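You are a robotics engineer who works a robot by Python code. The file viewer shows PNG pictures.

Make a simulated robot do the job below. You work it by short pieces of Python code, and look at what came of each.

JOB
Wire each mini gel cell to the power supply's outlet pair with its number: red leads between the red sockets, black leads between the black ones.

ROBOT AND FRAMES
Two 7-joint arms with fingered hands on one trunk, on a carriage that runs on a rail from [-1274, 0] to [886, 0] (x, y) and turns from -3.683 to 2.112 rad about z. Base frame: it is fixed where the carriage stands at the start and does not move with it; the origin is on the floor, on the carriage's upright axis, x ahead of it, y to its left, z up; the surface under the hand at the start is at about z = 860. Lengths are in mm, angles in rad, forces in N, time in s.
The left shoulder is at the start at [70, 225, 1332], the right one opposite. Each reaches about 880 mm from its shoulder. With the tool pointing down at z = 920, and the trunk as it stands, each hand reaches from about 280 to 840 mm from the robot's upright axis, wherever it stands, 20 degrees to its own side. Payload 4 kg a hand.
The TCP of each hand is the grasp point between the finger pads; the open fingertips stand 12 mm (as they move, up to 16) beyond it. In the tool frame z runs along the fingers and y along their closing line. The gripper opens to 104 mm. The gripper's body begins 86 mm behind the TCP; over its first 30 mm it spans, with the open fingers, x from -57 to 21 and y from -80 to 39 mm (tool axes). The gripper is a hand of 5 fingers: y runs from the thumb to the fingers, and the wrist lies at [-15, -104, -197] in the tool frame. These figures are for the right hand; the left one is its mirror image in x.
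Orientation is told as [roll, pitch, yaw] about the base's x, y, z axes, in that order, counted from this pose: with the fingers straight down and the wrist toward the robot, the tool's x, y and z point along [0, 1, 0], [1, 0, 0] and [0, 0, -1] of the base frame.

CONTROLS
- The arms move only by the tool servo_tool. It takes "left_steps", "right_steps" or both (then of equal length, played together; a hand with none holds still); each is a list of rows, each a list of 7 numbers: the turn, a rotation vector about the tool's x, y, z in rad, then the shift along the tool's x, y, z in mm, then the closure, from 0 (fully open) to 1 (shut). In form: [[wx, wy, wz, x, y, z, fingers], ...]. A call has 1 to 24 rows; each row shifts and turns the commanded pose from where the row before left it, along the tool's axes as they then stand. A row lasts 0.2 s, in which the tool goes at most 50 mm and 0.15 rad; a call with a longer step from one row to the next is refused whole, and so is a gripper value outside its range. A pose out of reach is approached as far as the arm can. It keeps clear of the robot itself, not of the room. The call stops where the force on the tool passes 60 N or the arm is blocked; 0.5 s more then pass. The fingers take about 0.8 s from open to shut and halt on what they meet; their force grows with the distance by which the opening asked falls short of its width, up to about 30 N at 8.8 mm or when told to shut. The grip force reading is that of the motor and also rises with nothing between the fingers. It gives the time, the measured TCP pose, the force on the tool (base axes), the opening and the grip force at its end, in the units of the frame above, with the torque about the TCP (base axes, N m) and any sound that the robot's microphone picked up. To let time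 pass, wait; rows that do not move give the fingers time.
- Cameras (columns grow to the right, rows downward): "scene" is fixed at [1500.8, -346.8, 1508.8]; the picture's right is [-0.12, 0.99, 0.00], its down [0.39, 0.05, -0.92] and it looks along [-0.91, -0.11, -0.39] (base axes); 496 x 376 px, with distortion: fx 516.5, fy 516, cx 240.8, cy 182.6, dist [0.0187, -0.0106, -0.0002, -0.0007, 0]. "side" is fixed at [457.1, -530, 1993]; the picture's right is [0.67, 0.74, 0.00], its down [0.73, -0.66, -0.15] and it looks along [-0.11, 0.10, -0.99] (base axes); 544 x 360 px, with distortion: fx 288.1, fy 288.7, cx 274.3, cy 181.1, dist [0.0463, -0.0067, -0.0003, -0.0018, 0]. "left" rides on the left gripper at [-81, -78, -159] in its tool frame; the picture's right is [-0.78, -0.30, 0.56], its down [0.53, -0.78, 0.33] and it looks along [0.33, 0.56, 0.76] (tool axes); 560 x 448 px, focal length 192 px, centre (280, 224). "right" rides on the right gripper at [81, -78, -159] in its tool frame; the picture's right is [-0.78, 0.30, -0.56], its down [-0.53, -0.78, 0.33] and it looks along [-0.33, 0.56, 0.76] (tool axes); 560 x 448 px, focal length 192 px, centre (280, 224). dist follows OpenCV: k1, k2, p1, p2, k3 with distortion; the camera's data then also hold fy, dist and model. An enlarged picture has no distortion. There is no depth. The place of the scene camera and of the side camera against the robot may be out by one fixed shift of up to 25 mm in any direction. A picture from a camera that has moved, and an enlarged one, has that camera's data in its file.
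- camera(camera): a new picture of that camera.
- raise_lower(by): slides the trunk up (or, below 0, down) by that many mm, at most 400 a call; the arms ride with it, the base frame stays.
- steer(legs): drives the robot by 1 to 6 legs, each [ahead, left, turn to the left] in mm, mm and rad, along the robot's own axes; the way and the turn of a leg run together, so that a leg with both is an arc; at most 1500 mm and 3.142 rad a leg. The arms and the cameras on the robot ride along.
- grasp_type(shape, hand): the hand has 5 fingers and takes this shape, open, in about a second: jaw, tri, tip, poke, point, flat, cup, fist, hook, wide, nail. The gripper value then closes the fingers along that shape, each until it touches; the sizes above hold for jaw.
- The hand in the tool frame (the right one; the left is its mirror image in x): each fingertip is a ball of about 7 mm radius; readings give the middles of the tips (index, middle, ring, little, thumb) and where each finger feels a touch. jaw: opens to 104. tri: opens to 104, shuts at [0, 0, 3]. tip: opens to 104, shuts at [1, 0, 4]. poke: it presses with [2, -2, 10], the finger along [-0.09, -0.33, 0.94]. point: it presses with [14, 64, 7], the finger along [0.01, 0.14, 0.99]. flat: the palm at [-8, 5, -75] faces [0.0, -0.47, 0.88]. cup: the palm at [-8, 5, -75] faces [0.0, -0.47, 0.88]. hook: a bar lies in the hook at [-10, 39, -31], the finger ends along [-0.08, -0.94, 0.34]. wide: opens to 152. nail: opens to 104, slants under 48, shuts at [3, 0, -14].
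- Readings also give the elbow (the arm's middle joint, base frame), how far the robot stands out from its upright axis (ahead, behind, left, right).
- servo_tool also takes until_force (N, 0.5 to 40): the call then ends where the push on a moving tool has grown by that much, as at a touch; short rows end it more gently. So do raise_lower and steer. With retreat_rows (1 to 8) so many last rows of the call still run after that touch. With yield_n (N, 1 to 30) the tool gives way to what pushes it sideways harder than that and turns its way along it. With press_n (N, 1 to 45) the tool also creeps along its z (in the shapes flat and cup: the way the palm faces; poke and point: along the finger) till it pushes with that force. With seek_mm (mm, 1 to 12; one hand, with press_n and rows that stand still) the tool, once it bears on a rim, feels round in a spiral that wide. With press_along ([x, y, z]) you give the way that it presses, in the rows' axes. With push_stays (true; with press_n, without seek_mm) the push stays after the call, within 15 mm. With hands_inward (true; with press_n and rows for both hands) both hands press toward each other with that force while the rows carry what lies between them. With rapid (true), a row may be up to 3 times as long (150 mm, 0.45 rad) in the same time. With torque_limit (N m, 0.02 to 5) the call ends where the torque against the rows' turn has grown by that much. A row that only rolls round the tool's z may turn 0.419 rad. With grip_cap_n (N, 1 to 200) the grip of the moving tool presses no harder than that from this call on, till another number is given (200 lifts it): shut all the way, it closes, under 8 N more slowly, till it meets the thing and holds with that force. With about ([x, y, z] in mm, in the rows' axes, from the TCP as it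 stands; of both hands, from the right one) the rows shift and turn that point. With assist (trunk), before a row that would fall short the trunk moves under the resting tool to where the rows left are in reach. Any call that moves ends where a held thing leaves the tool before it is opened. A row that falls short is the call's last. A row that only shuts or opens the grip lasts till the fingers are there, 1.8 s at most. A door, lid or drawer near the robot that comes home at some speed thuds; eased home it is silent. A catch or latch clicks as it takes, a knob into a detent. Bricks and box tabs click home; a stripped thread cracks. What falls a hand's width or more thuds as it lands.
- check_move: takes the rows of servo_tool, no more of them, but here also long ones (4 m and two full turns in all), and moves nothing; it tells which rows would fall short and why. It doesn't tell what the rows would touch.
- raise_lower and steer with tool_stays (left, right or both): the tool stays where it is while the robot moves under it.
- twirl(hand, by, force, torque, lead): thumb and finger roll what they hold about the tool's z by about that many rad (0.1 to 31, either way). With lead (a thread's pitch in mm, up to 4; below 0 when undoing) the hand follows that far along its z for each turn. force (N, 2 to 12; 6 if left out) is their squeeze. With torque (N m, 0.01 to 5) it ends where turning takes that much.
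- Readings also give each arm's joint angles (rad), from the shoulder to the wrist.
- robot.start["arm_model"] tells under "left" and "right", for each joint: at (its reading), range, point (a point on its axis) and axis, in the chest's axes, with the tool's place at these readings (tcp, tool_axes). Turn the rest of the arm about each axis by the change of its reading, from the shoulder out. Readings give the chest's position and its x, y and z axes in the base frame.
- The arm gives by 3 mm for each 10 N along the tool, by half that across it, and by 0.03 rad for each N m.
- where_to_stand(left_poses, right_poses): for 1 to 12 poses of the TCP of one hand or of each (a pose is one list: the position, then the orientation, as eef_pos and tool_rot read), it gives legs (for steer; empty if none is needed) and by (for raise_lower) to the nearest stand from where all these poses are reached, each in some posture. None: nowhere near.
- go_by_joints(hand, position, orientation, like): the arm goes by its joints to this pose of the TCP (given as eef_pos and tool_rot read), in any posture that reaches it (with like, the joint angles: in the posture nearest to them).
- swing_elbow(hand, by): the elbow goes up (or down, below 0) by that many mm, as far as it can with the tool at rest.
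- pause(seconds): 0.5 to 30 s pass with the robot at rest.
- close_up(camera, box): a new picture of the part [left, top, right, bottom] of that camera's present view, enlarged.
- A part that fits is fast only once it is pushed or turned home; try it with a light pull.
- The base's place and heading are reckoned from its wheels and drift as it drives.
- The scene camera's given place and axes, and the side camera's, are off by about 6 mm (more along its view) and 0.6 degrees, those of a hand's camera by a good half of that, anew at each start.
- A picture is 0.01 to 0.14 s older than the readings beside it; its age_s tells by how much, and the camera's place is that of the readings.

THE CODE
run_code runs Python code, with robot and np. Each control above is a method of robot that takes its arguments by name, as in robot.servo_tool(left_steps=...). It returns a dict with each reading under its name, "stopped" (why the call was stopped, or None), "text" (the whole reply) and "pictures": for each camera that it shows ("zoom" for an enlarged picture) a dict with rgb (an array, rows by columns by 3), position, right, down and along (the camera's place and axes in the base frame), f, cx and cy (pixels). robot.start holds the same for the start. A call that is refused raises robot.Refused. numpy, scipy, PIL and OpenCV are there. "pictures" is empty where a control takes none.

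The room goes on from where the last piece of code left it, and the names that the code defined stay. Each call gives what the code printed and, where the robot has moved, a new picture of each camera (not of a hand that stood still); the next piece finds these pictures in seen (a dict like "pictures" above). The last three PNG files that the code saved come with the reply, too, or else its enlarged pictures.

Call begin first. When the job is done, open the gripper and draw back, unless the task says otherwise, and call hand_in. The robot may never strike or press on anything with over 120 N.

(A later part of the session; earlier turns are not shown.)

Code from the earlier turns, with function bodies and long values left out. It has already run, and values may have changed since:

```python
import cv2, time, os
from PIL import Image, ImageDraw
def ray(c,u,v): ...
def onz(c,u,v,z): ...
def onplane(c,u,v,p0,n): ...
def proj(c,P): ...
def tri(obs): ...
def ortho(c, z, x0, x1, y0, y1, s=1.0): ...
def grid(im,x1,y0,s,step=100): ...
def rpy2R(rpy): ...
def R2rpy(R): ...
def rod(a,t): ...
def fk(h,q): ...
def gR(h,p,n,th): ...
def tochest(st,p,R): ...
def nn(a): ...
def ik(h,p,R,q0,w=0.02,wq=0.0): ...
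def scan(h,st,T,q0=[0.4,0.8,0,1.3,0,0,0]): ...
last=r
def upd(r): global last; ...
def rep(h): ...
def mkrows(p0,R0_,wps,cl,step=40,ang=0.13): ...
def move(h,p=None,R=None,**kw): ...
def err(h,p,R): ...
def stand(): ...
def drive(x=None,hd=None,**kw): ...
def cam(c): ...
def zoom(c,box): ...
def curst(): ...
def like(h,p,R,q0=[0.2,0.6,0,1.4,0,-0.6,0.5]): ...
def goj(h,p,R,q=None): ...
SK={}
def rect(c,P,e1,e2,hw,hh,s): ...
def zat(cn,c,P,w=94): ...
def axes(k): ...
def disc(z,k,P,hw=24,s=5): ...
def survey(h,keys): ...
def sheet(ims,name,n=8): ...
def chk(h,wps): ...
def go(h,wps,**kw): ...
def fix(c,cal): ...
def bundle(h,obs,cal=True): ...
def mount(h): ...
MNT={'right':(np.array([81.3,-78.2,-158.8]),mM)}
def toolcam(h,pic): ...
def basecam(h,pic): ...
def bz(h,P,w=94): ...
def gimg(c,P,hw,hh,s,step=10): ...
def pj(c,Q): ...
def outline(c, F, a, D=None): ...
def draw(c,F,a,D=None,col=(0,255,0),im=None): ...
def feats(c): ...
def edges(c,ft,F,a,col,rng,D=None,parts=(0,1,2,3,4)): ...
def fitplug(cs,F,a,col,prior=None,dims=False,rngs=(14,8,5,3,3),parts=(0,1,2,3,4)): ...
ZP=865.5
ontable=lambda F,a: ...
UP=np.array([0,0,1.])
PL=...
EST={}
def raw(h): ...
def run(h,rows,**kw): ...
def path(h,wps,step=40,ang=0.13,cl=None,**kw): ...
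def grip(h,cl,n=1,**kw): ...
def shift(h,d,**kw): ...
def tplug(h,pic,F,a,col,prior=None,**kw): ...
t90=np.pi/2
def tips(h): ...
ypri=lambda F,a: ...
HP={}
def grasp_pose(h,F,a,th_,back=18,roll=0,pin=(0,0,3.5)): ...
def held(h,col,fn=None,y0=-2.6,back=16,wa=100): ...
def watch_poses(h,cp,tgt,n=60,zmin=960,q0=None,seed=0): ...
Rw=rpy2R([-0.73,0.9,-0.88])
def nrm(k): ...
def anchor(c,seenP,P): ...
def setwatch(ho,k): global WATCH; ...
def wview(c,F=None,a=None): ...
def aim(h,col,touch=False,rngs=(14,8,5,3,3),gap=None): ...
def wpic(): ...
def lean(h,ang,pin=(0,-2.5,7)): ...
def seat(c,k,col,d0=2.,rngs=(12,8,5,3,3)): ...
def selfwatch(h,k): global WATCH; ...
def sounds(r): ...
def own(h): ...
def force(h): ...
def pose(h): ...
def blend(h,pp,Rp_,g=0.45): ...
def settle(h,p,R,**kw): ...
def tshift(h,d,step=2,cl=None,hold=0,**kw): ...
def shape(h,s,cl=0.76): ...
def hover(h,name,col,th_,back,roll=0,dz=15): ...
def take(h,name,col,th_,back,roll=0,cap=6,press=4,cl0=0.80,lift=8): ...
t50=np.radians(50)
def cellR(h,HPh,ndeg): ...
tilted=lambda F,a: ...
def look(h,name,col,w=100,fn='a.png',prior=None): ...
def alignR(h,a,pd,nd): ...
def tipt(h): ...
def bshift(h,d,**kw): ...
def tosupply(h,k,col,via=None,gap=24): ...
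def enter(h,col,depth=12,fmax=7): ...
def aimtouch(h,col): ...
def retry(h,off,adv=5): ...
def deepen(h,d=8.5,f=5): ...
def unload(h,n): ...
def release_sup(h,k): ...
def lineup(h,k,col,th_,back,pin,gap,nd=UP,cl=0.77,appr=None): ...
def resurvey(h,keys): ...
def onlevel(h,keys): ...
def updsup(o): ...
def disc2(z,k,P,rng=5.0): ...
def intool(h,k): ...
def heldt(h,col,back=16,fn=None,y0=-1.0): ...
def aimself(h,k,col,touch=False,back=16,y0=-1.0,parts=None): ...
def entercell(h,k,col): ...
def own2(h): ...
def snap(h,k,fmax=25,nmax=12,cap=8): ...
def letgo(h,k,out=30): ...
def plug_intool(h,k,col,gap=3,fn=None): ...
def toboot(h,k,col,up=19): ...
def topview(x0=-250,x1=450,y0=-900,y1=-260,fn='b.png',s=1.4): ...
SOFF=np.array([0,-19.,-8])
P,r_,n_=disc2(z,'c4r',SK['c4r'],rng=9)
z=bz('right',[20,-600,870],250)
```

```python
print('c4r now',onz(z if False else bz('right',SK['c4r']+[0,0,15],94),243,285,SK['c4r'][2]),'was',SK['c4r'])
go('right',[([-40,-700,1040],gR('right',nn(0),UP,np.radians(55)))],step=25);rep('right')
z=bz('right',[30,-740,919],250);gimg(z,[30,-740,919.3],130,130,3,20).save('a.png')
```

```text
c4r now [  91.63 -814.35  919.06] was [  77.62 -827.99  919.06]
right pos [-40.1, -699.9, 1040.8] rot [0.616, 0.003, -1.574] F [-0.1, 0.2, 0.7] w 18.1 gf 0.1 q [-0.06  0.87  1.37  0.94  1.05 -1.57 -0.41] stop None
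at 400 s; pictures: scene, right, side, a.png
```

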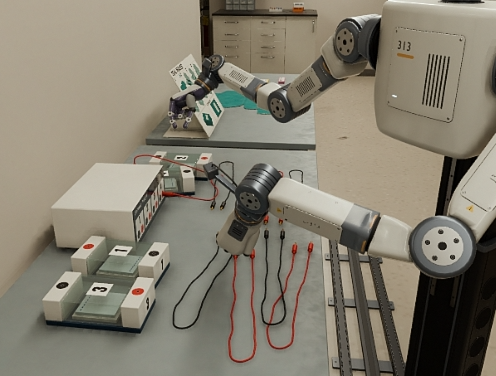

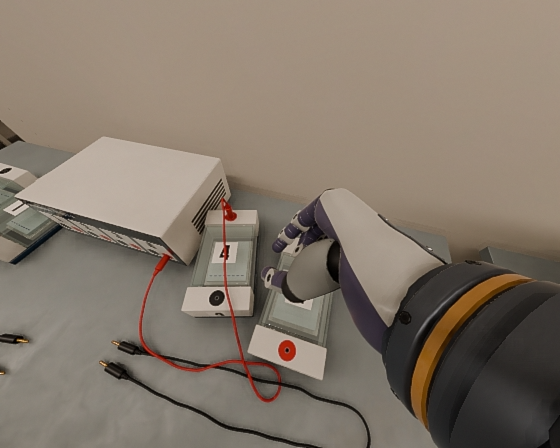

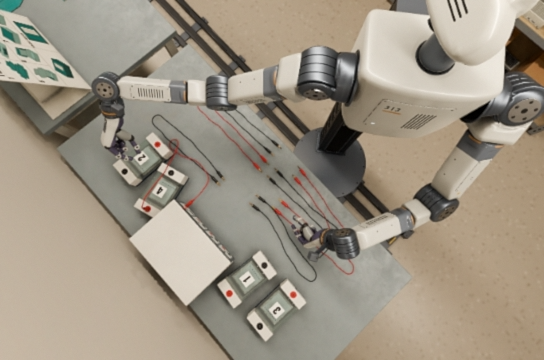

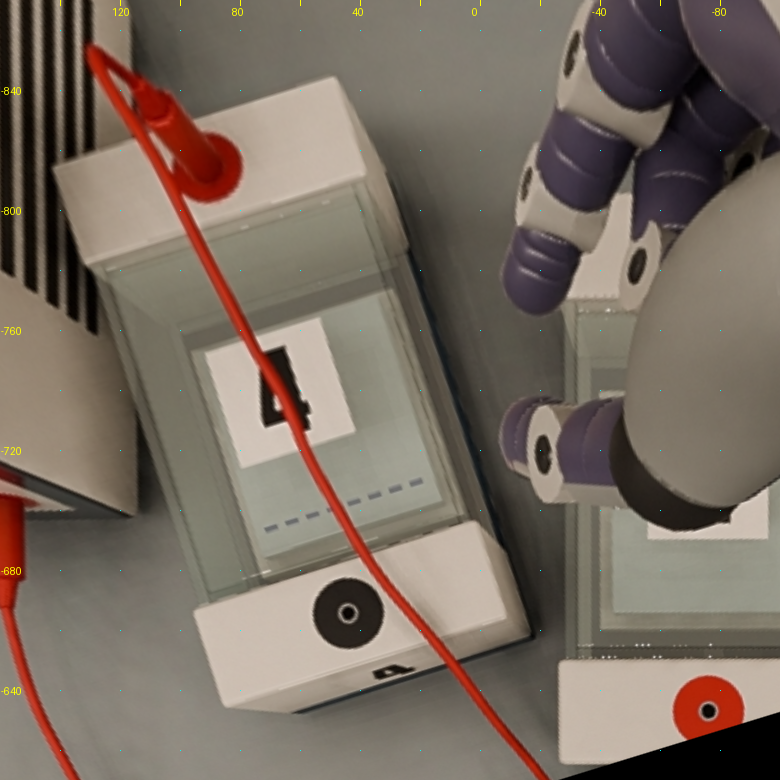

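```python
SK0={'c4r':np.array([77.6,-828,919.1]),'c4k':np.array([45.3,-674.9,919.5]),'c2k':SK['c2k'].copy(),'c2r':SK['c2r'].copy(),'s4r':np.array([177.8,-704.2,899.1]),'s1k':np.array([418.3,-704.2,901])}
SK['c4r']=np.array([91,-814.5,919.3]);SK['c4k']=np.array([44,-666,919.4]);print(onlevel('right',['c4k','c2r']))
def trunk(z):
    d=z-last['chest position'][2]
    if abs(d)>8: upd(robot.raise_lower(by=float(d),tool_stays='both'));EST.clear()
    print('trunk',last['chest position'],last['stopped'])
go('right',[([120,-600,1000],gR('right',[1,0,0],UP,np.radians(75)))],step=30);trunk(1415)
shape('right','tri',0.80)
go('right',[([150,-590,950],gR('right',[1,0,0],UP,t90))],step=30);rep('right')
gimg(bz('right',[160,-550,865],140),[160,-550,ZP],70,45,6).save('a.png')
```

```text
['c4k:11.6', 'c2r:11.7']
c4k [-0.18  0.51  0.  ]
c2r [-0.16 -0.54  0.  ]
{'c4k': array([-0.18,  0.51,  0.  ]), 'c2r': array([-0.16, -0.54,  0.  ])}
trunk [396.4, -0.6, 1412.1] None
right pos [149.4, -589.0, 950.5] rot [-0.009, 0.004, -1.577] F [0.0, -1.1, 0.4] w 22.0 gf 0.1 q [-0.26  0.12  0.87  1.91  0.34 -1.18 -0.1 ] stop None
at 408 s; pictures: scene, right, side, a.png
```

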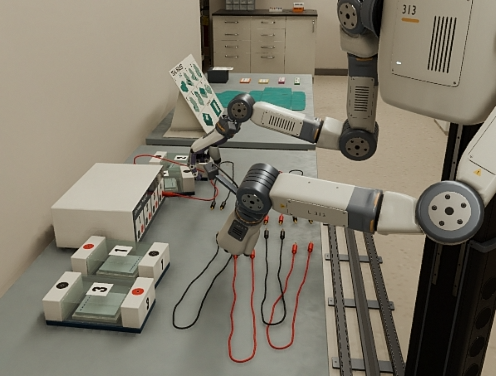

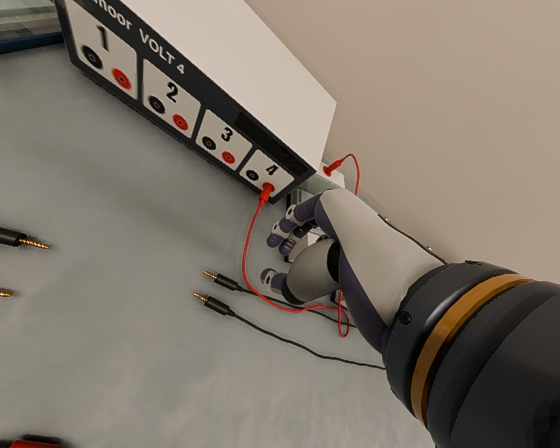

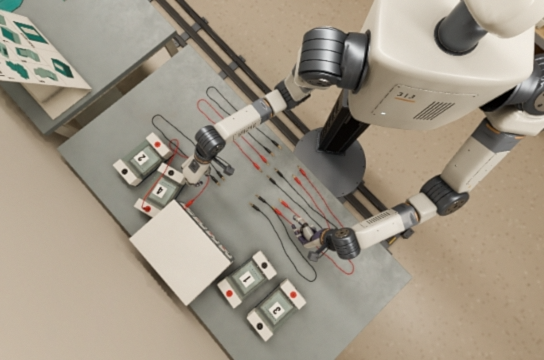

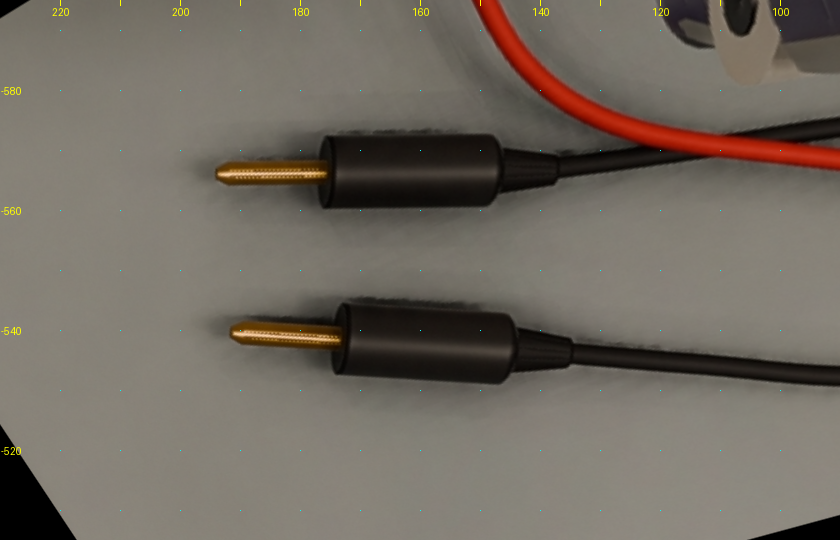

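```python
def feats(c):
    f=cv2.GaussianBlur(c['rgb'],(0,0),0.8).astype(float)+6
    return dict(r=np.clip((f[...,0]-f[...,1])/(f[...,0]+f[...,1])/0.55,0,1),
                g=np.clip(((f[...,1]-f[...,2])/(f[...,1]+f[...,2])-0.05)/0.3,0,1)*np.clip((0.55-(f[...,0]-f[...,1])/(f[...,0]+f[...,1]))/.15,0,1),
                k=-np.log(f.max(2)+6)/0.9)
un=lambda v:np.array(v,float)/np.linalg.norm(v)
PL['F1']=(np.array([176,-566.4,ZP]),un([1,.015,0]));PL['F2']=(np.array([173.5,-538.7,ZP]),un([1,-.05,0]))
look('right','F1','k');look('right','F2','k')
def take(h,name,col,th_=np.pi/2,back=17,roll=0,cap=9,press=6,cl0=0.81,lift=8,dy=0):
    pg,Rg=grasp_pose(h,*PL[name],th_,back=back,roll=roll,pin=(0,-0.7+dy,3.5))
    settle(h,pg+[0,0,14],Rg,step=5,cl=cl0);ims=[]
    r=move(h,pg+[0,0,-5],Rg,step=1.4,until_force=3);rep(h);tips(h);ims.append(own(h))
    dn=(pose(h)[1].T@-UP).tolist()
    r=run(h,[[0,0,0,0,0,0,cl0]]*4,press_n=press,press_along=dn);tips(h)
    if raw(h)[0][2]>875: Image.fromarray(own(h)).save('b.png');rep(h);raise RuntimeError('tips not on bench')
    r=run(h,[[0,0,0,0,0,0,1.0]]*3,press_n=press,press_along=dn,grip_cap_n=cap);rep(h);tips(h)
    p,R=pose(h);F,a=PL[name];HP[h]=(np.array([back*(1 if h=='right' else -1),-2.3,6.5]),np.array([1. if h=='right' else -1.,0,0]));ims.append(own(h))
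    r=shift(h,[0,0,lift],step=3);rep(h);tips(h)
    ims.append(held(h,col,y0=-2.4,back=back,wa=100))
    sheet([i[100:448,50:510] for i in ims],'b.png',3)
def held(h,col,fn=None,y0=-2.4,back=17,wa=100):
    Ft,at=HP[h];zd=zoom(h,[215,205,309,280] if h=='right' else [251,205,345,280])
    pri=lambda F,a:[((F-a*back)[1]-y0)*8,((F-a*back)[2]-6.3)*3,a[1]*wa,a[2]*20]
    (Ft,at,_,q),c=tplug(h,zd,Ft,at,col,prior=pri,rngs=(20,12,8,5,3,3),parts=(0,1,2,4));HP[h]=(Ft,at)
    print('held F',Ft,'a',at*100,'tip',Ft+18*at,q);im=draw(c,Ft,at)
    if fn: Image.fromarray(im).save(fn)
    return im
hover('right','F2','k',t90,17)
take('right','F2','k',cl0=0.83,dy=1.5)
```

```text
F1 [ 176.04 -566.31  865.5 ] [99.99  1.22  0.03] (82, 0.3289243118683045)
F2 [ 173.69 -538.56  865.5 ] [99.79 -6.54  0.06] (81, 0.6613242901870452)
F2 [ 172.24 -537.71  865.5 ] [99.79 -6.51 -0.07] (75, 0.39891725032601605)
STOPPED stopped in row 11 (right hand): the force on the tool changed by as much as was asked; the commanded pose now lies on the row's line, as far along as the tool got
right pos [155.2, -536.3, 872.8] rot [0.008, -0.004, -1.636] F [-0.5, 0.5, 0.2] w 18.7 gf 0.1 q [-0.58  0.23  0.57  1.83  0.26 -0.81  0.37] stop stopped in row 11 (right hand): the force on the tool changed by as much as was asked; the commanded pose now lies on the row's line, as far along as the tool got
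  tips [9.2, 15.6, 4.4] [-8.9, 15.2, 3.5] [0.0, -17.2, 3.0] touch None
  tips [9.2, 15.6, 4.4] [-8.9, 15.2, 3.5] [0.0, -17.2, 3.0] touch [None, None, None, None, [2.5, -19.8, 12.6]]
right pos [155.2, -535.4, 872.3] rot [0.0, -0.001, -1.635] F [0.51, 1.38, 4.75] w 6.6 gf 9.0 q [-0.58  0.23  0.56  1.83  0.26 -0.82  0.37] stop None
  tips [8.2, 9.2, 4.1] [-9.5, 11.6, 2.7] [-1.0, -11.2, 3.2] touch [[7.4, 6.3, 6.9], [-9.9, 5.1, 4.9], None, None, [-0.6, -7.7, 5.6]]
right pos [156.0, -536.7, 878.7] rot [-0.002, 0.0, -1.635] F [-1.1, -0.2, -0.4] w 6.6 gf 9.3 q [-0.58  0.24  0.57  1.85  0.26 -0.84  0.38] stop None
  tips [8.2, 9.2, 4.1] [-9.5, 11.6, 2.7] [-1.0, -11.2, 3.2] touch [[8.4, 4.8, 4.9], [-9.7, 5.8, 5.0], None, None, [-0.4, -5.3, 3.7]]
held F [15.44 -0.23  7.57] a [99.55 -0.62  9.42] tip [33.36 -0.34  9.26] (66, 0.3813855612912249)
at 418 s; pictures: scene, right, side, a.png, b.png
```

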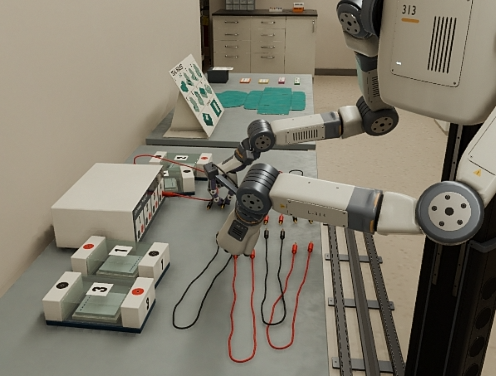

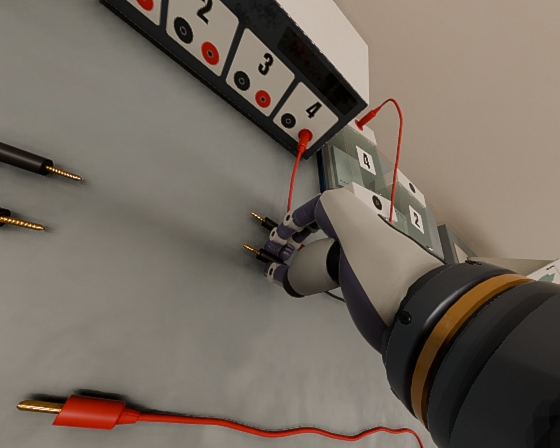

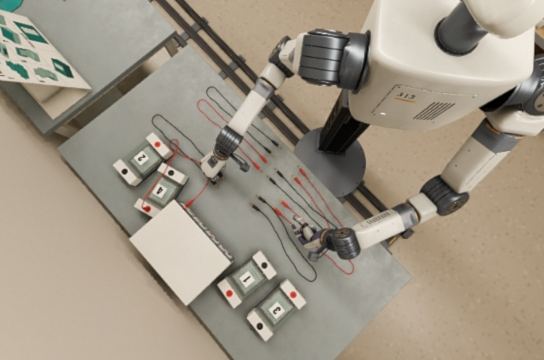

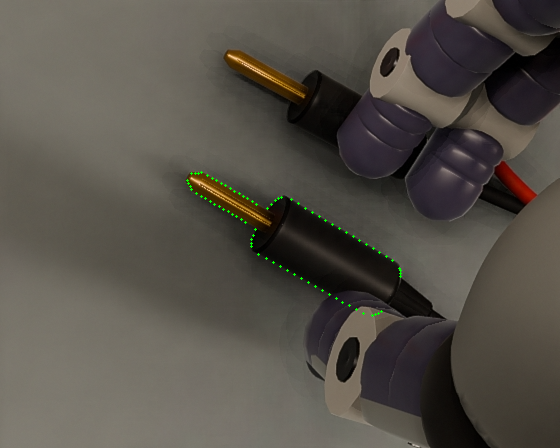

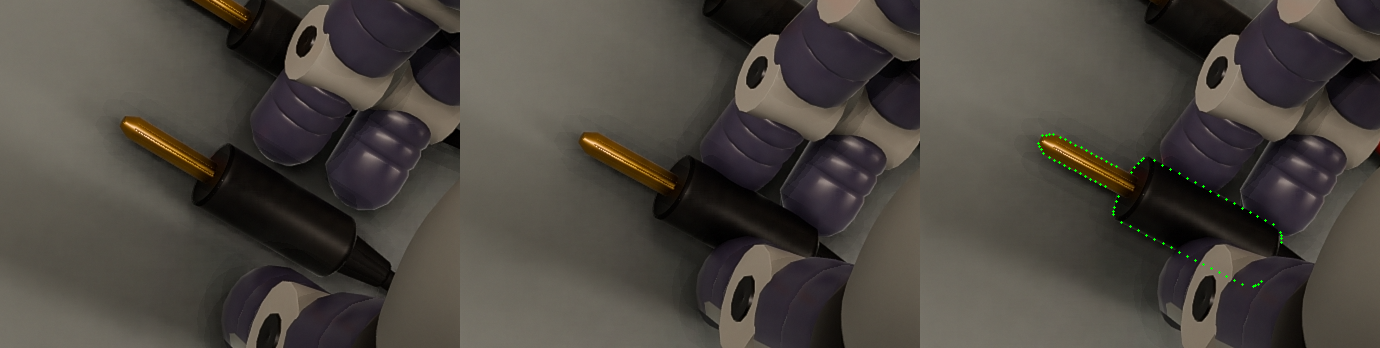

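```python
def ytouch(h,dflt=-1.5):
    t=last.get(h+'_touch')
    if not t or t[4] is None or t[0] is None: return dflt
    f=[a[1] for a in t[:2] if a is not None];return (np.mean(f)+t[4][1])/2
def tosupply(h,k,col,via=None,gap=24):
    sx=1 if h=='right' else -1
    Rk=alignR(h,HP[h][1]+[sx,0,0],[0,-1,0],UP);pk=SK[k]+[0,gap,0]-Rk@tipt(h);p,R=pose(h)
    wps=[(p+[0,0,910-p[2]] if p[2]<905 else p,R)]+(via or [])+[(pk+[0,14,10],Rk),(pk,Rk)]
    go(h,wps,step=15,ang=0.1);rep(h);tips(h)
    return held(h,col,y0=ytouch(h))
def setwatch(ho,k):
    global WATCH
    c=basecam(ho,cam(ho));u,v=proj(c,SK[k]+8*nrm(k));l=int(np.clip(u-47,0,466));t=int(np.clip(v-37,0,372));box=[l,t,l+94,t+75]
    z=basecam(ho,zoom(ho,box));P,r,n=disc2(z,k,SK[k],rng=12)
    print('disc off',P-SK[k],round(r,2),n);WATCH=dict(h=ho,k=k,box=box,c=anchor(z,P,SK[k]));Image.fromarray(wview(wpic())).save('w.png')
def enter(h,col):
    k=WATCH['k'];n=nrm(k);ims=[];lat=lambda o:o-n*(o@n)
    off,im=aim(h,col)
    bshift(h,-lat(off)*.8+n*(5-off@n),step=4,hold=1)
    off,im=aim(h,col)
    if np.linalg.norm(lat(off))>0.8:
        bshift(h,-lat(off)*.8,hold=1);off,im=aim(h,col)
    ims.append(im);g=off@n
    r=bshift(h,-n*(g+9),step=1,until_force=2.5);rep(h);p,R=raw(h);print('tip depth by reading',round(-(p+R@tipt(h)-SK[k])@n,1))
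    ims.append(big(wpic()))
    if r['stopped']: off,im=aimtouch(h,col);ims.append(im)
    sheet(ims,'a.png',len(ims));return r,off
def big(c):
    u,v=pj(c,SK[WATCH['k']]);l=int(np.clip(u-56,0,448));t=int(np.clip(v-56,0,336));im=c['rgb'][t:t+112,l:l+112].astype(float)
    return cv2.resize(np.clip(255*(im/max(90,np.percentile(im,97)))**.8,0,255).astype(np.uint8),(448,448),interpolation=cv2.INTER_CUBIC)
go('left',[([535,-455,965],Rw)]);setwatch('left','s2k')
Image.fromarray(tosupply('right','s2k','k',via=[([300,-550,910],None)])).save('b.png')
r,off=enter('right','k')
```

```text
disc off [5.35 0.   5.49] 9.77 90
right pos [342.5, -650.1, 904.6] rot [0.047, 0.001, 3.132] F [-0.8, 0.0, -0.9] w 6.8 gf 8.7 q [ 0.37  0.12  0.22  1.22 -0.58 -1.83  1.93] stop None
  tips [9.6, 8.3, 4.3] [-8.9, 9.4, 3.1] [-1.0, -11.2, 3.2] touch [[8.0, 4.4, 5.4], [-8.8, 4.7, 4.5], None, None, [-1.3, -5.5, 4.1]]
held F [15.61 -1.2   7.4 ] a [99.65 -4.55  7.02] tip [33.55 -2.02  8.66] (60, 0.26602102552560714)
tip-socket [ 2.02 22.09 -1.18] kin [ 0.19 22.02 -1.1 ] a [  6.08 -99.8   -1.51] (33, 0.5707659624827535)
tip-socket [-1.08  4.01 -1.2 ] kin [-1.5   4.97 -0.01] a [  3.09 -99.95   0.77] (29, 0.4055202652098458)
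tip-socket [0.8  4.66 0.46] kin [-0.58  5.04  0.55] a [  6.14 -99.75   3.49] (28, 0.48154421327128194)
right pos [342.3, -677.4, 906.5] rot [0.049, 0.001, 3.132] F [-0.5, 0.8, 0.4] w 5.8 gf 8.5 q [ 0.45  0.15  0.23  1.1  -0.58 -1.78  1.93] stop stopped in row 14 (right hand): the force on the tool changed by as much as was asked; the commanded pose now lies on the row's line, as far along as the tool got
tip depth by reading 6.0
contact off [-1.21  0.3   0.9 ] (0, nan) kin [-1.6  -5.97  0.57]
at 436 s; pictures: scene, right, left, side, w.png, b.png, a.png
```

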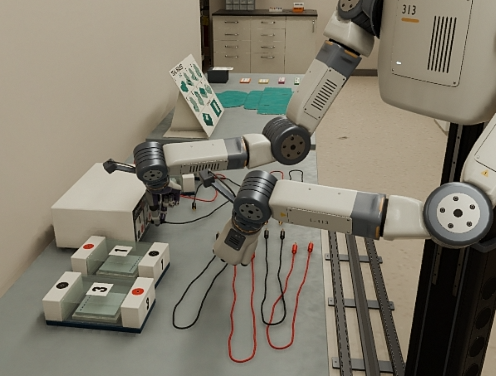

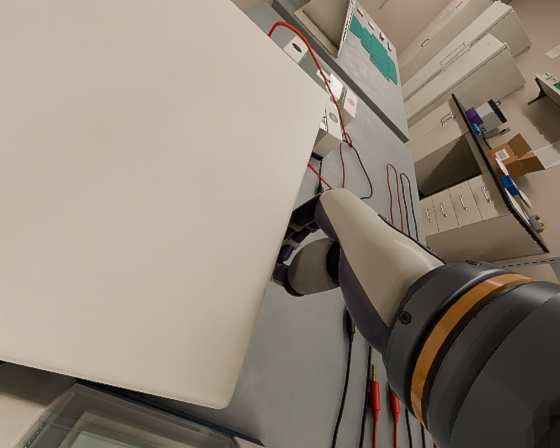

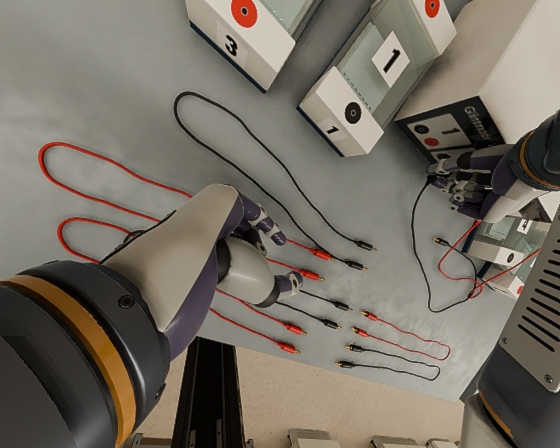

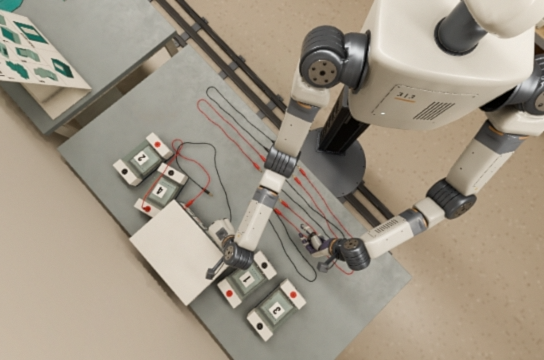

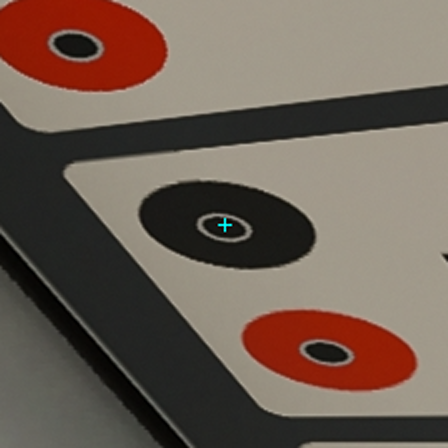

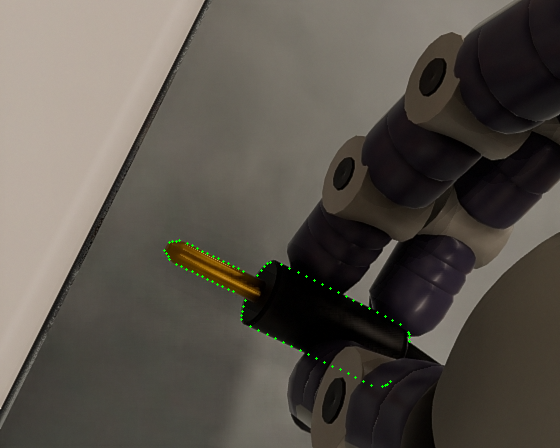

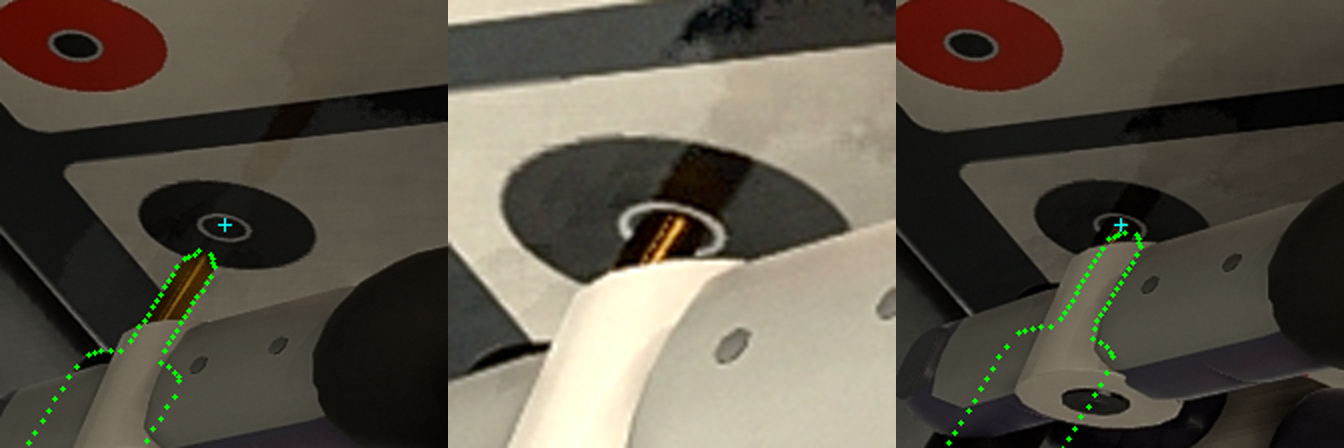

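```python
def release_sup(h,k,cl=0.85):
    unload(h,nrm(k));grip(h,cl,3);rep(h)
    r=bshift(h,[0,3,22],step=3,until_force=3)
    if r['stopped']: rep(h);raise RuntimeError('snag')
    go(h,[(SK[k]+[0,75,70],gR(h,[0,-1,0],UP,np.radians(65)))],step=14)
def lineup(h,k,col,th_,back,pin,gap,nd=UP,cl=0.80):
    n=nrm(k);Rq=gR(h,-n,nd,th_);pin=np.array(pin,float)*[1 if h=='right' else -1,1,1];pq=SK[k]+n*(gap+back)-Rq@pin;nd=np.array(nd,float)
    go(h,[(pq+nd*32+n*18,Rq)],step=25,cl=cl);settle(h,pq+nd*15+n*2,Rq,step=8)
    F,a=plug_intool(h,k,col,gap);d=F-back*a-pin;nt=Rq.T@nd;tshift(h,d-nt*(d@nt),step=3);tshift(h,nt*(d@nt),step=3,hold=1)
    for i in range(2):
        F,a=plug_intool(h,k,col,gap,'b.png');d=F-back*a-pin;print('rest',d)
        if np.linalg.norm(d)<0.9:break
        tshift(h,d,step=2,hold=1)
    rep(h);HP[h]=(pin+back*a,a)
def regrip(h,k,col,cl=0.80,th_=t50):
    shape(h,'tip',cl);lineup(h,k,col,th_,16,(0.6,-1.0,3.3),10,cl=cl)
    grip(h,1.0,6,grip_cap_n=7);rep(h);tips(h);Image.fromarray(own(h)).save('a.png')
deepen('right',5,4);release_sup('right','s2k');regrip('right','s2k','k')
```

```text
right pos [343.6, -680.3, 906.3] rot [0.047, 0.001, 3.132] F [-1.16, 2.5, -0.16] w 5.8 gf 8.8 q [ 0.47  0.16  0.23  1.07 -0.58 -1.77  1.93] stop None
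  tips [9.3, 9.4, 3.7] [-8.9, 9.4, 3.1] [-1.1, -11.3, 3.0] touch [[7.7, 4.0, 4.6], [-8.6, 4.6, 3.6], None, None, [-1.5, -6.6, 4.9]]
right pos [342.8, -680.9, 907.9] rot [0.049, 0.001, 3.132] F [-0.36, 0.08, -0.32] w 15.1 gf 0.3 q [ 0.47  0.16  0.22  1.08 -0.58 -1.77  1.93] stop None
socket in tool [13.25  0.25 32.51] kin [12.24 -0.8  32.56] r 9.96 83
plug in tool F [ 6.77  0.62 27.13] a(base) [  2.7  -99.96   0.12] (48, 0.7680557393929386) gap 8.4
socket in tool [18.23 -1.66 19.01] kin [17.97 -2.32 19.45] r 10.01 84
plug in tool F [11.74 -1.28 13.63] a(base) [  3.02 -99.95   0.17] (50, 0.9590057905370031) gap 8.4
rest [-1.12  0.22  0.06]
socket in tool [19.63 -0.86 18.6 ] kin [18.84 -2.09 19.12] r 10.12 84
plug in tool F [13.1  -0.5  13.16] a(base) [  2.85 -99.96   0.05] (50, 0.8556643397702661) gap 8.5
rest [ 0.25  0.98 -0.42]
right pos [341.0, -678.2, 901.5] rot [0.699, 0.0, 3.14] F [-0.7, 0.4, 0.7] w 20.1 gf 0.0 q [ 0.14  0.17 -0.01  1.36 -0.74 -1.48  2.54] stop None
right pos [340.8, -678.2, 901.5] rot [0.699, 0.0, 3.14] F [-0.42, 0.25, -0.02] w 5.5 gf 6.7 q [ 0.14  0.17 -0.01  1.36 -0.74 -1.48  2.54] stop None
  tips [1.3, 9.3, 5.4] [-7.9, -2.5, -58.1] [-0.6, -13.1, 3.0] touch [[1.2, 4.0, 4.4], None, None, None, [0.2, -8.2, 4.0]]
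at 456 s; pictures: scene, right, side, b.png, a.png
```

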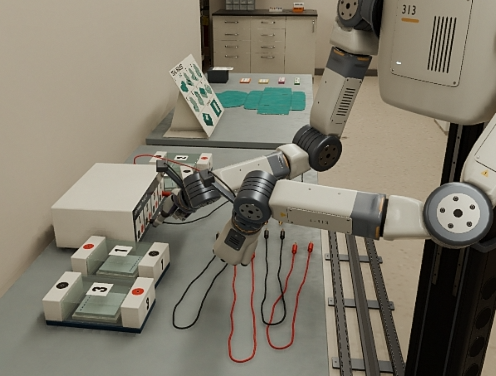

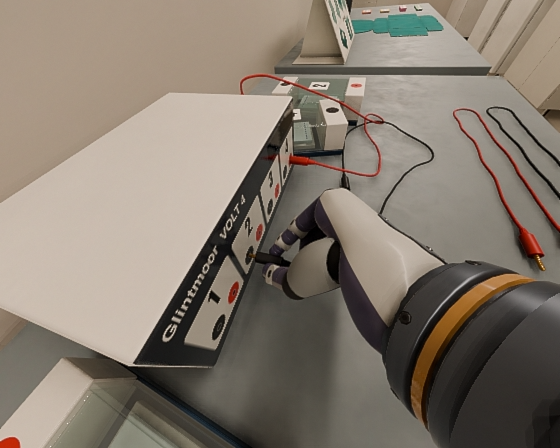

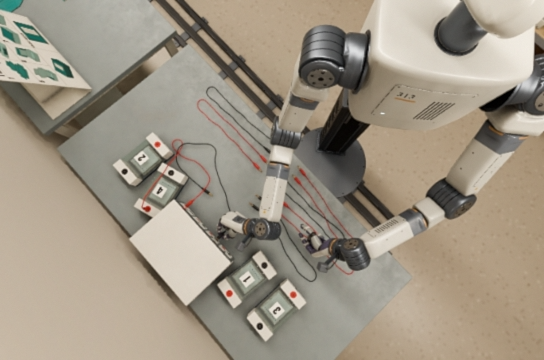

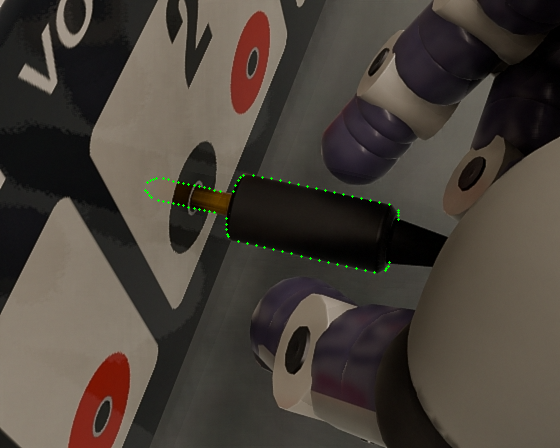

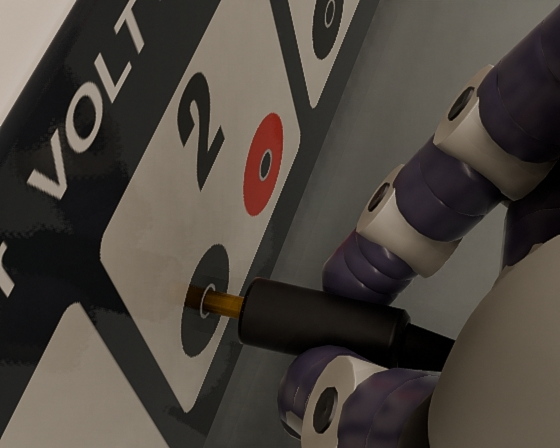

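```python
def pullout(h,col):
    grip(h,1.0,3,grip_cap_n=12);tips(h)
    r=bshift(h,[0,10,0],step=1,until_force=8);rep(h)
    if r['stopped']: raise RuntimeError('stuck')
    r=bshift(h,[0,18,0],step=2,until_force=8);rep(h);tips(h);a0=HP[h][1].copy()
    im=heldt(h,col,y0=ytouch(h,-1));HP[h]=(HP[h][0],un(HP[h][1]+a0));return im
def tocell(h,k,col,ndeg,via):
    aE=HP[h][1];Rk=alignR(h,aE,-UP,nn(ndeg));pc=SK[k]+[0,0,25]-Rk@tipt(h)
    wps=via+[(pc+np.array(nn(ndeg))*15+[0,0,18],Rk),(pc,Rk)]
    t=chk(h,wps+[(pc-[0,0,48],Rk)])['text'];print(t.split('\n')[0])
    if not t.startswith('every'): raise RuntimeError('reach')
    go(h,wps,step=12,ang=0.07);rep(h);tips(h);return heldt(h,col,y0=ytouch(h,-1))
im1=pullout('right','k');aE=HP['right'][1]
Ra=alignR('right',aE,[1,0,0],UP)
go('right',[([335,-630,915],None),([270,-590,920],Ra),([170,-590,945],Ra)],step=14,ang=0.09);rep('right')
trunk(1345)
im2=tocell('right','c2k','k',45,[([90,-610,1000],alignR('right',aE,-UP,nn(10))),([-20,-680,1015],alignR('right',aE,-UP,nn(40)))])
sheet([im1,im2],'a.png',2)
```

```text
tips [1.3, 9.3, 5.4] [-8.0, -2.2, -57.4] [-0.6, -13.1, 3.0] touch [[2.3, 4.7, 3.9], None, None, None, [-0.4, -7.4, 4.8]]
right pos [342.9, -668.3, 901.9] rot [0.699, 0.0, 3.142] F [-0.8, 0.8, -0.2] w 4.5 gf 12.0 q [ 0.12  0.16 -0.01  1.39 -0.75 -1.49  2.54] stop None
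right pos [341.9, -650.1, 901.2] rot [0.699, 0.0, 3.14] F [-0.6, -0.1, 0.4] w 4.7 gf 12.2 q [ 0.07  0.15 -0.01  1.45 -0.77 -1.51  2.54] stop None
  tips [0.5, 8.3, 5.3] [-7.6, -3.0, -57.6] [-0.6, -13.1, 3.0] touch [[2.1, 4.4, 4.5], None, None, None, [0.5, -7.5, 4.3]]
held F [13.7  -3.19 13.67] a [ 80.44 -10.35  58.5 ] mid [ 0.83 -1.53  4.31] tip [28.18 -5.05 24.2 ] (69, 0.36272553221780834)
right pos [170.4, -590.0, 946.1] rot [0.667, 0.003, -1.636] F [0.1, 0.8, 0.2] w 3.9 gf 11.9 q [-1.04  0.99  0.34  1.63 -0.2   0.1   2.18] stop None
trunk [395.4, -0.9, 1391.5] None
right hand would fall short: row 1, 2, 3, 4, 5, 6, 7, 8 (row 1: joint 1 at its end (1 is at the shoulder); short by 24.0 mm and 0.384 rad; another posture of the arm reaches the last pose; with assist the robot looks for a place from which the rows are in reach)
Traceback (most recent call last):
  File "code79", line 18, in <module>
    im2=tocell('right','c2k','k',45,[([90,-610,1000],alignR('right',aE,-UP,nn(10))),([-20,-680,1015],alignR('right',aE,-UP,nn(40)))])
  File "code79", line 12, in tocell
    if not t.startswith('every'): raise RuntimeError('reach')
                                  ^^^^^^^^^^^^^^^^^^^^^^^^^^^
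RuntimeError: reach
at 469 s; pictures: scene, right, side, 749_zoom.png
```

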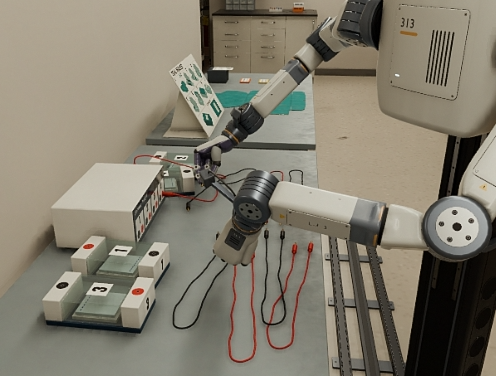

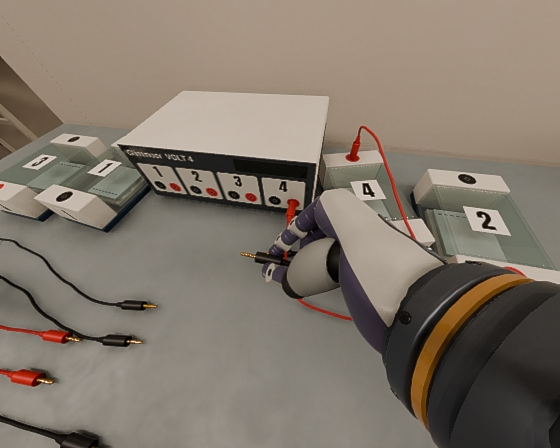

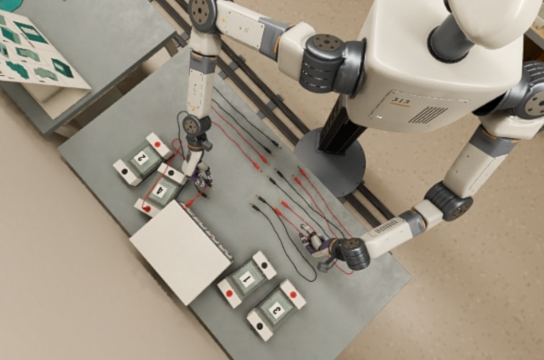

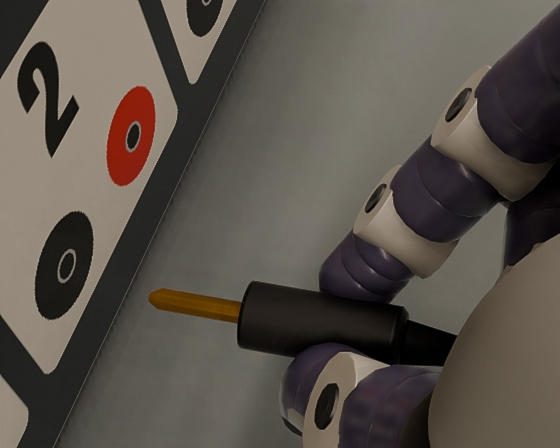

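```python
rep('right');print(last['right_elbow'])
upd(robot.swing_elbow(hand='right',by=-200));rep('right');print(last['right_elbow']);tips('right');EST.clear()
Rk=alignR('right',aE,-UP,nn(45));pc=SK['c2k']+[0,0,25]-Rk@tipt('right')
via=[([120,-610,1000],alignR('right',aE,-UP,nn(10))),([-20,-680,1015],alignR('right',aE,-UP,nn(40)))]
print(chk('right',via+[(pc,Rk),(pc-[0,0,48],Rk)])['text'])
```

```text
right pos [169.9, -588.9, 944.9] rot [0.667, 0.001, -1.636] F [0.3, -0.1, -0.5] w 3.9 gf 12.0 q [-1.15  1.01  0.45  1.7  -0.24  0.08  2.25] stop None
[-61.3, -258.4, 1302.7]
right pos [170.0, -588.9, 944.6] rot [0.667, 0.003, -1.637] F [0.1, 0.6, 0.1] w 3.9 gf 12.4 q [-1.1   0.94  0.47  1.71 -0.93  0.13  2.89] stop None
[-56.5, -242.6, 1286.1]
  tips [0.5, 8.3, 5.3] [-7.6, -3.0, -57.6] [0.7, -12.9, 3.0] touch [[1.6, 4.0, 4.3], None, None, None, [-0.1, -7.7, 4.1]]
right hand would fall short: row 1, 2, 3, 4, 5, 6, 7 (row 1: joint 1, 7 at its end (1 is at the shoulder); short by 17.0 mm and 0.349 rad; another posture of the arm reaches the last pose; with assist the robot looks for a place from which the rows are in reach)
right fingertips at the last pose, as now bent (base frame): [[-69.0, -795.0, 933.0], [-47.0, -754.0, 978.0], [-53.0, -755.0, 995.0], [-55.0, -757.0, 1008.0], [-83.0, -779.0, 933.0]]
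at 471 s; pictures: scene, side
```

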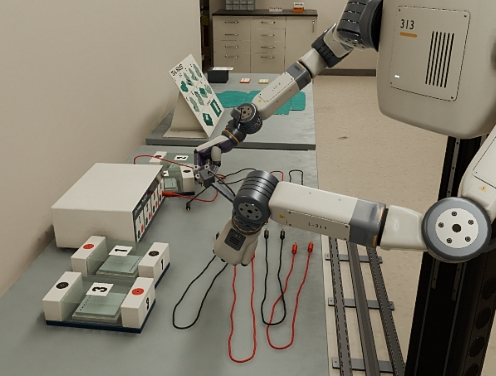

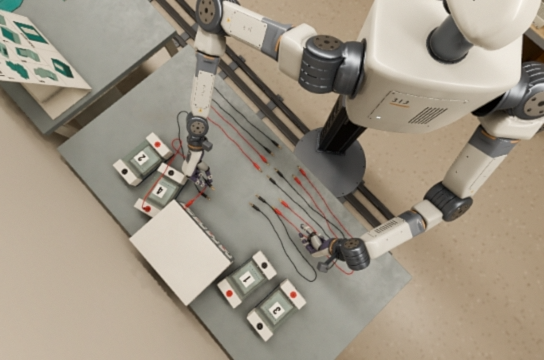

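```python
def jpath(h,q1):
    Rc=np.array(last['chest axes']).T;q0=np.array(last[h+'_joint angles'])
    for t in np.linspace(0,1,6):
        p,R,pts,_=fk(h,q0+t*(np.array(q1)-q0));P=Rc@p+last['chest position'];Rb_=Rc@R
        print('  tcp',P.round(),'cam',(P+Rb_@MNT[h][0]).round(),'pin',Rb_@HP[h][1],'elb',(Rc@pts[3]+last['chest position']).round())
Rb=alignR('right',aE,-UP,nn(10));pb=[150,-610,1020]
for q0 in ([-0.4,0.6,0.3,1.9,0.0,-1.3,0.4],):
    q=like('right',pb,Rb,q0);jpath('right',q)
Rm=alignR('right',aE,un([1,0,-1]),un([1,0,1]));pm=[170,-590,990]
q=like('right',pm,Rm,[-0.7,0.8,0.3,1.9,0.0,-0.8,1.2]);jpath('right',q)
```

```text
ik [-0.28  0.21  0.42  2.08 -0.61 -1.26 -0.06] 0.0 0.44 elbow [ 155. -187. 1065.]
  tcp [ 170. -588.  946.] cam [ 141. -508. 1121.] pin [1. 0. 0.] elb [ -58. -241. 1286.]
  tcp [ 170. -641.  977.] cam [ 183. -493. 1103.] pin [ 0.97 -0.06 -0.25] elb [ -42. -212. 1237.]
  tcp [ 152. -672. 1005.] cam [ 223. -505. 1076.] pin [ 0.8  -0.29 -0.52] elb [ -11. -192. 1186.]
  tcp [ 130. -674. 1021.] cam [ 252. -525. 1055.] pin [ 0.51 -0.44 -0.74] elb [  33. -182. 1137.]
  tcp [ 126. -649. 1024.] cam [ 277. -527. 1043.] pin [ 0.2  -0.34 -0.92] elb [  89. -181. 1096.]
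  tcp [ 150. -610. 1020.] cam [ 309. -500. 1048.] pin [-0. -0. -1.] elb [ 155. -187. 1065.]
ik [-0.39  0.31  0.67  2.12  0.19 -1.3   0.29] 0.0 0.39 elbow [ 105. -181. 1087.]
  tcp [ 170. -588.  946.] cam [ 141. -508. 1121.] pin [1. 0. 0.] elb [ -58. -241. 1286.]
  tcp [ 165. -654.  999.] cam [ 170. -513. 1133.] pin [ 0.98 -0.15 -0.09] elb [ -45. -216. 1245.]
  tcp [ 133. -683. 1030.] cam [ 195. -533. 1137.] pin [ 0.89 -0.39 -0.24] elb [ -22. -197. 1201.]
  tcp [ 110. -675. 1028.] cam [ 215. -550. 1134.] pin [ 0.75 -0.5  -0.43] elb [  12. -185. 1159.]
  tcp [ 121. -639. 1006.] cam [ 239. -545. 1128.] pin [ 0.69 -0.36 -0.63] elb [  55. -180. 1119.]
  tcp [ 170. -590.  990.] cam [ 274. -510. 1134.] pin [ 0.71  0.   -0.71] elb [ 105. -181. 1087.]
at 471 s; pictures: none, as the robot has not moved
```

```python
q=like('right',pb,Rb,[-0.4,0.6,0.3,1.9,0.0,-1.3,0.4]);goj('right',pb,Rb,q);EST.clear();tips('right');im1=heldt('right','k',y0=ytouch('right',-1))
trunk(1345)
im2=tocell('right','c2k','k',45,[([-20,-680,1015],alignR('right',aE,-UP,nn(40)))])
sheet([im1,im2],'a.png',2)
```

```text
ik [-0.28  0.21  0.42  2.08 -0.61 -1.26 -0.06] 0.0 0.44 elbow [ 155. -187. 1065.]
Traceback (most recent call last):
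  File "code82", line 2, in <module>
    q=like('right',pb,Rb,[-0.4,0.6,0.3,1.9,0.0,-1.3,0.4]);goj('right',pb,Rb,q);EST.clear();tips('right');im1=heldt('right','k',y0=ytouch('right',-1))
                                                          ~~~^^^^^^^^^^^^^^^^^
  File "code7", line 9, in goj
    r=upd(robot.go_by_joints(hand=h,position=[float(a) for a in p],orientation=[float(a) for a in R2rpy(R)],like=[float(a) for a in q]));rep(h);return r
          ~~~~~~~~~~~~~~~~~~^^^^^^^^^^^^^^^^^^^^^^^^^^^^^^^^^^^^^^^^^^^^^^^^^^^^^^^^^^^^^^^^^^^^^^^^^^^^^^^^^^^^^^^^^^^^^^^^^^^^^^^^^^^
Refused: it found no way there; nothing moved
at 471 s; pictures: scene, side
```

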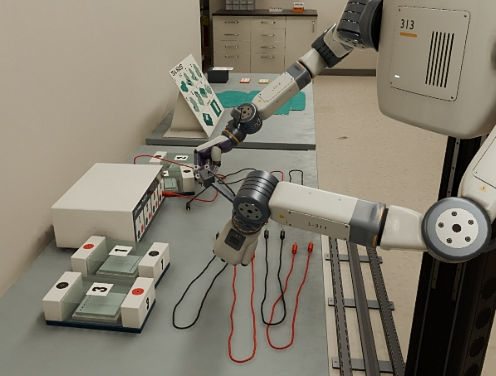

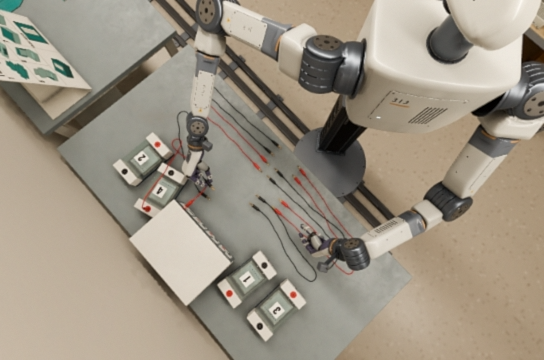

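```python
def jwps(h,q1,ts=(.2,.4,.6,.8,1)):
    Rc=np.array(last['chest axes']).T;q0=np.array(last[h+'_joint angles']);out=[]
    for t in ts:
        p,R,_,_=fk(h,q0+t*(np.array(q1)-q0));U,_,V=np.linalg.svd(Rc@R);out.append((Rc@p+last['chest position'],U@V))
    return out
J=jwps('right',q)
tail=[([-20,-680,1015],alignR('right',aE,-UP,nn(40))),(pc,Rk)]
for n_ in (1,2,3,4): print(n_,chk('right',J[:n_]+tail)['text'].split('\n')[0])
```

```text
1 every row is in reach
2 every row is in reach
3 every row is in reach
4 every row is in reach
at 471 s; pictures: scene, side
```

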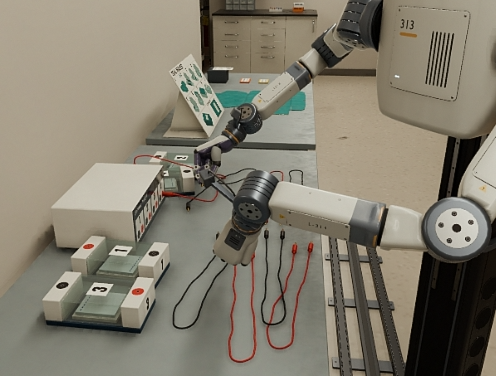

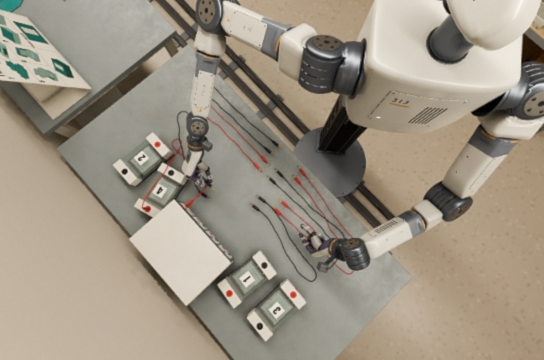

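```python
go('right',J[:4],step=12,ang=0.07);rep('right');print(last['right_elbow']);tips('right');im1=heldt('right','k',y0=ytouch('right',-1))
trunk(1345)
im2=tocell('right','c2k','k',45,[([-20,-680,1015],alignR('right',aE,-UP,nn(40)))])
sheet([im1,im2],'a.png',2)
```

```text
right pos [125.0, -649.6, 1025.3] rot [-0.768, -0.447, -1.412] F [0.1, 0.4, 0.7] w 3.9 gf 11.5 q [-0.66  1.06  0.04  2.   -0.47 -1.42  1.22] stop None
[-20.1, -313.0, 1246.6]
  tips [1.1, 7.7, 4.5] [-7.6, -3.0, -57.6] [0.7, -12.9, 3.0] touch [[2.1, 4.6, 4.3], None, None, None, [-0.5, -7.5, 3.8]]
held F [14.37 -2.41 13.27] a [82.23 -6.24 56.57] mid [ 1.21 -1.41  4.22] tip [29.17 -3.53 23.45] (66, 0.49713684016417115)
trunk [396.3, -0.5, 1346.3] None
every row is in reach
right pos [-71.2, -785.5, 981.8] rot [-0.968, -0.061, -0.788] F [1.1, 1.2, 0.0] w 4.6 gf 12.0 q [-0.83  1.07  0.57  1.24  0.18 -0.08  0.07] stop None
  tips [4.3, 7.6, 5.6] [-7.6, -3.0, -57.6] [2.6, -12.8, 3.5] touch [[4.5, 5.0, 3.7], None, None, None, [2.0, -7.9, 3.7]]
held F [16.66 -3.32 12.51] a [ 83.06 -12.    54.37] mid [ 3.37 -1.4   3.81] tip [31.61 -5.48 22.29] (70, 0.48705026166910903)
at 484 s; pictures: scene, right, side, a.png
```

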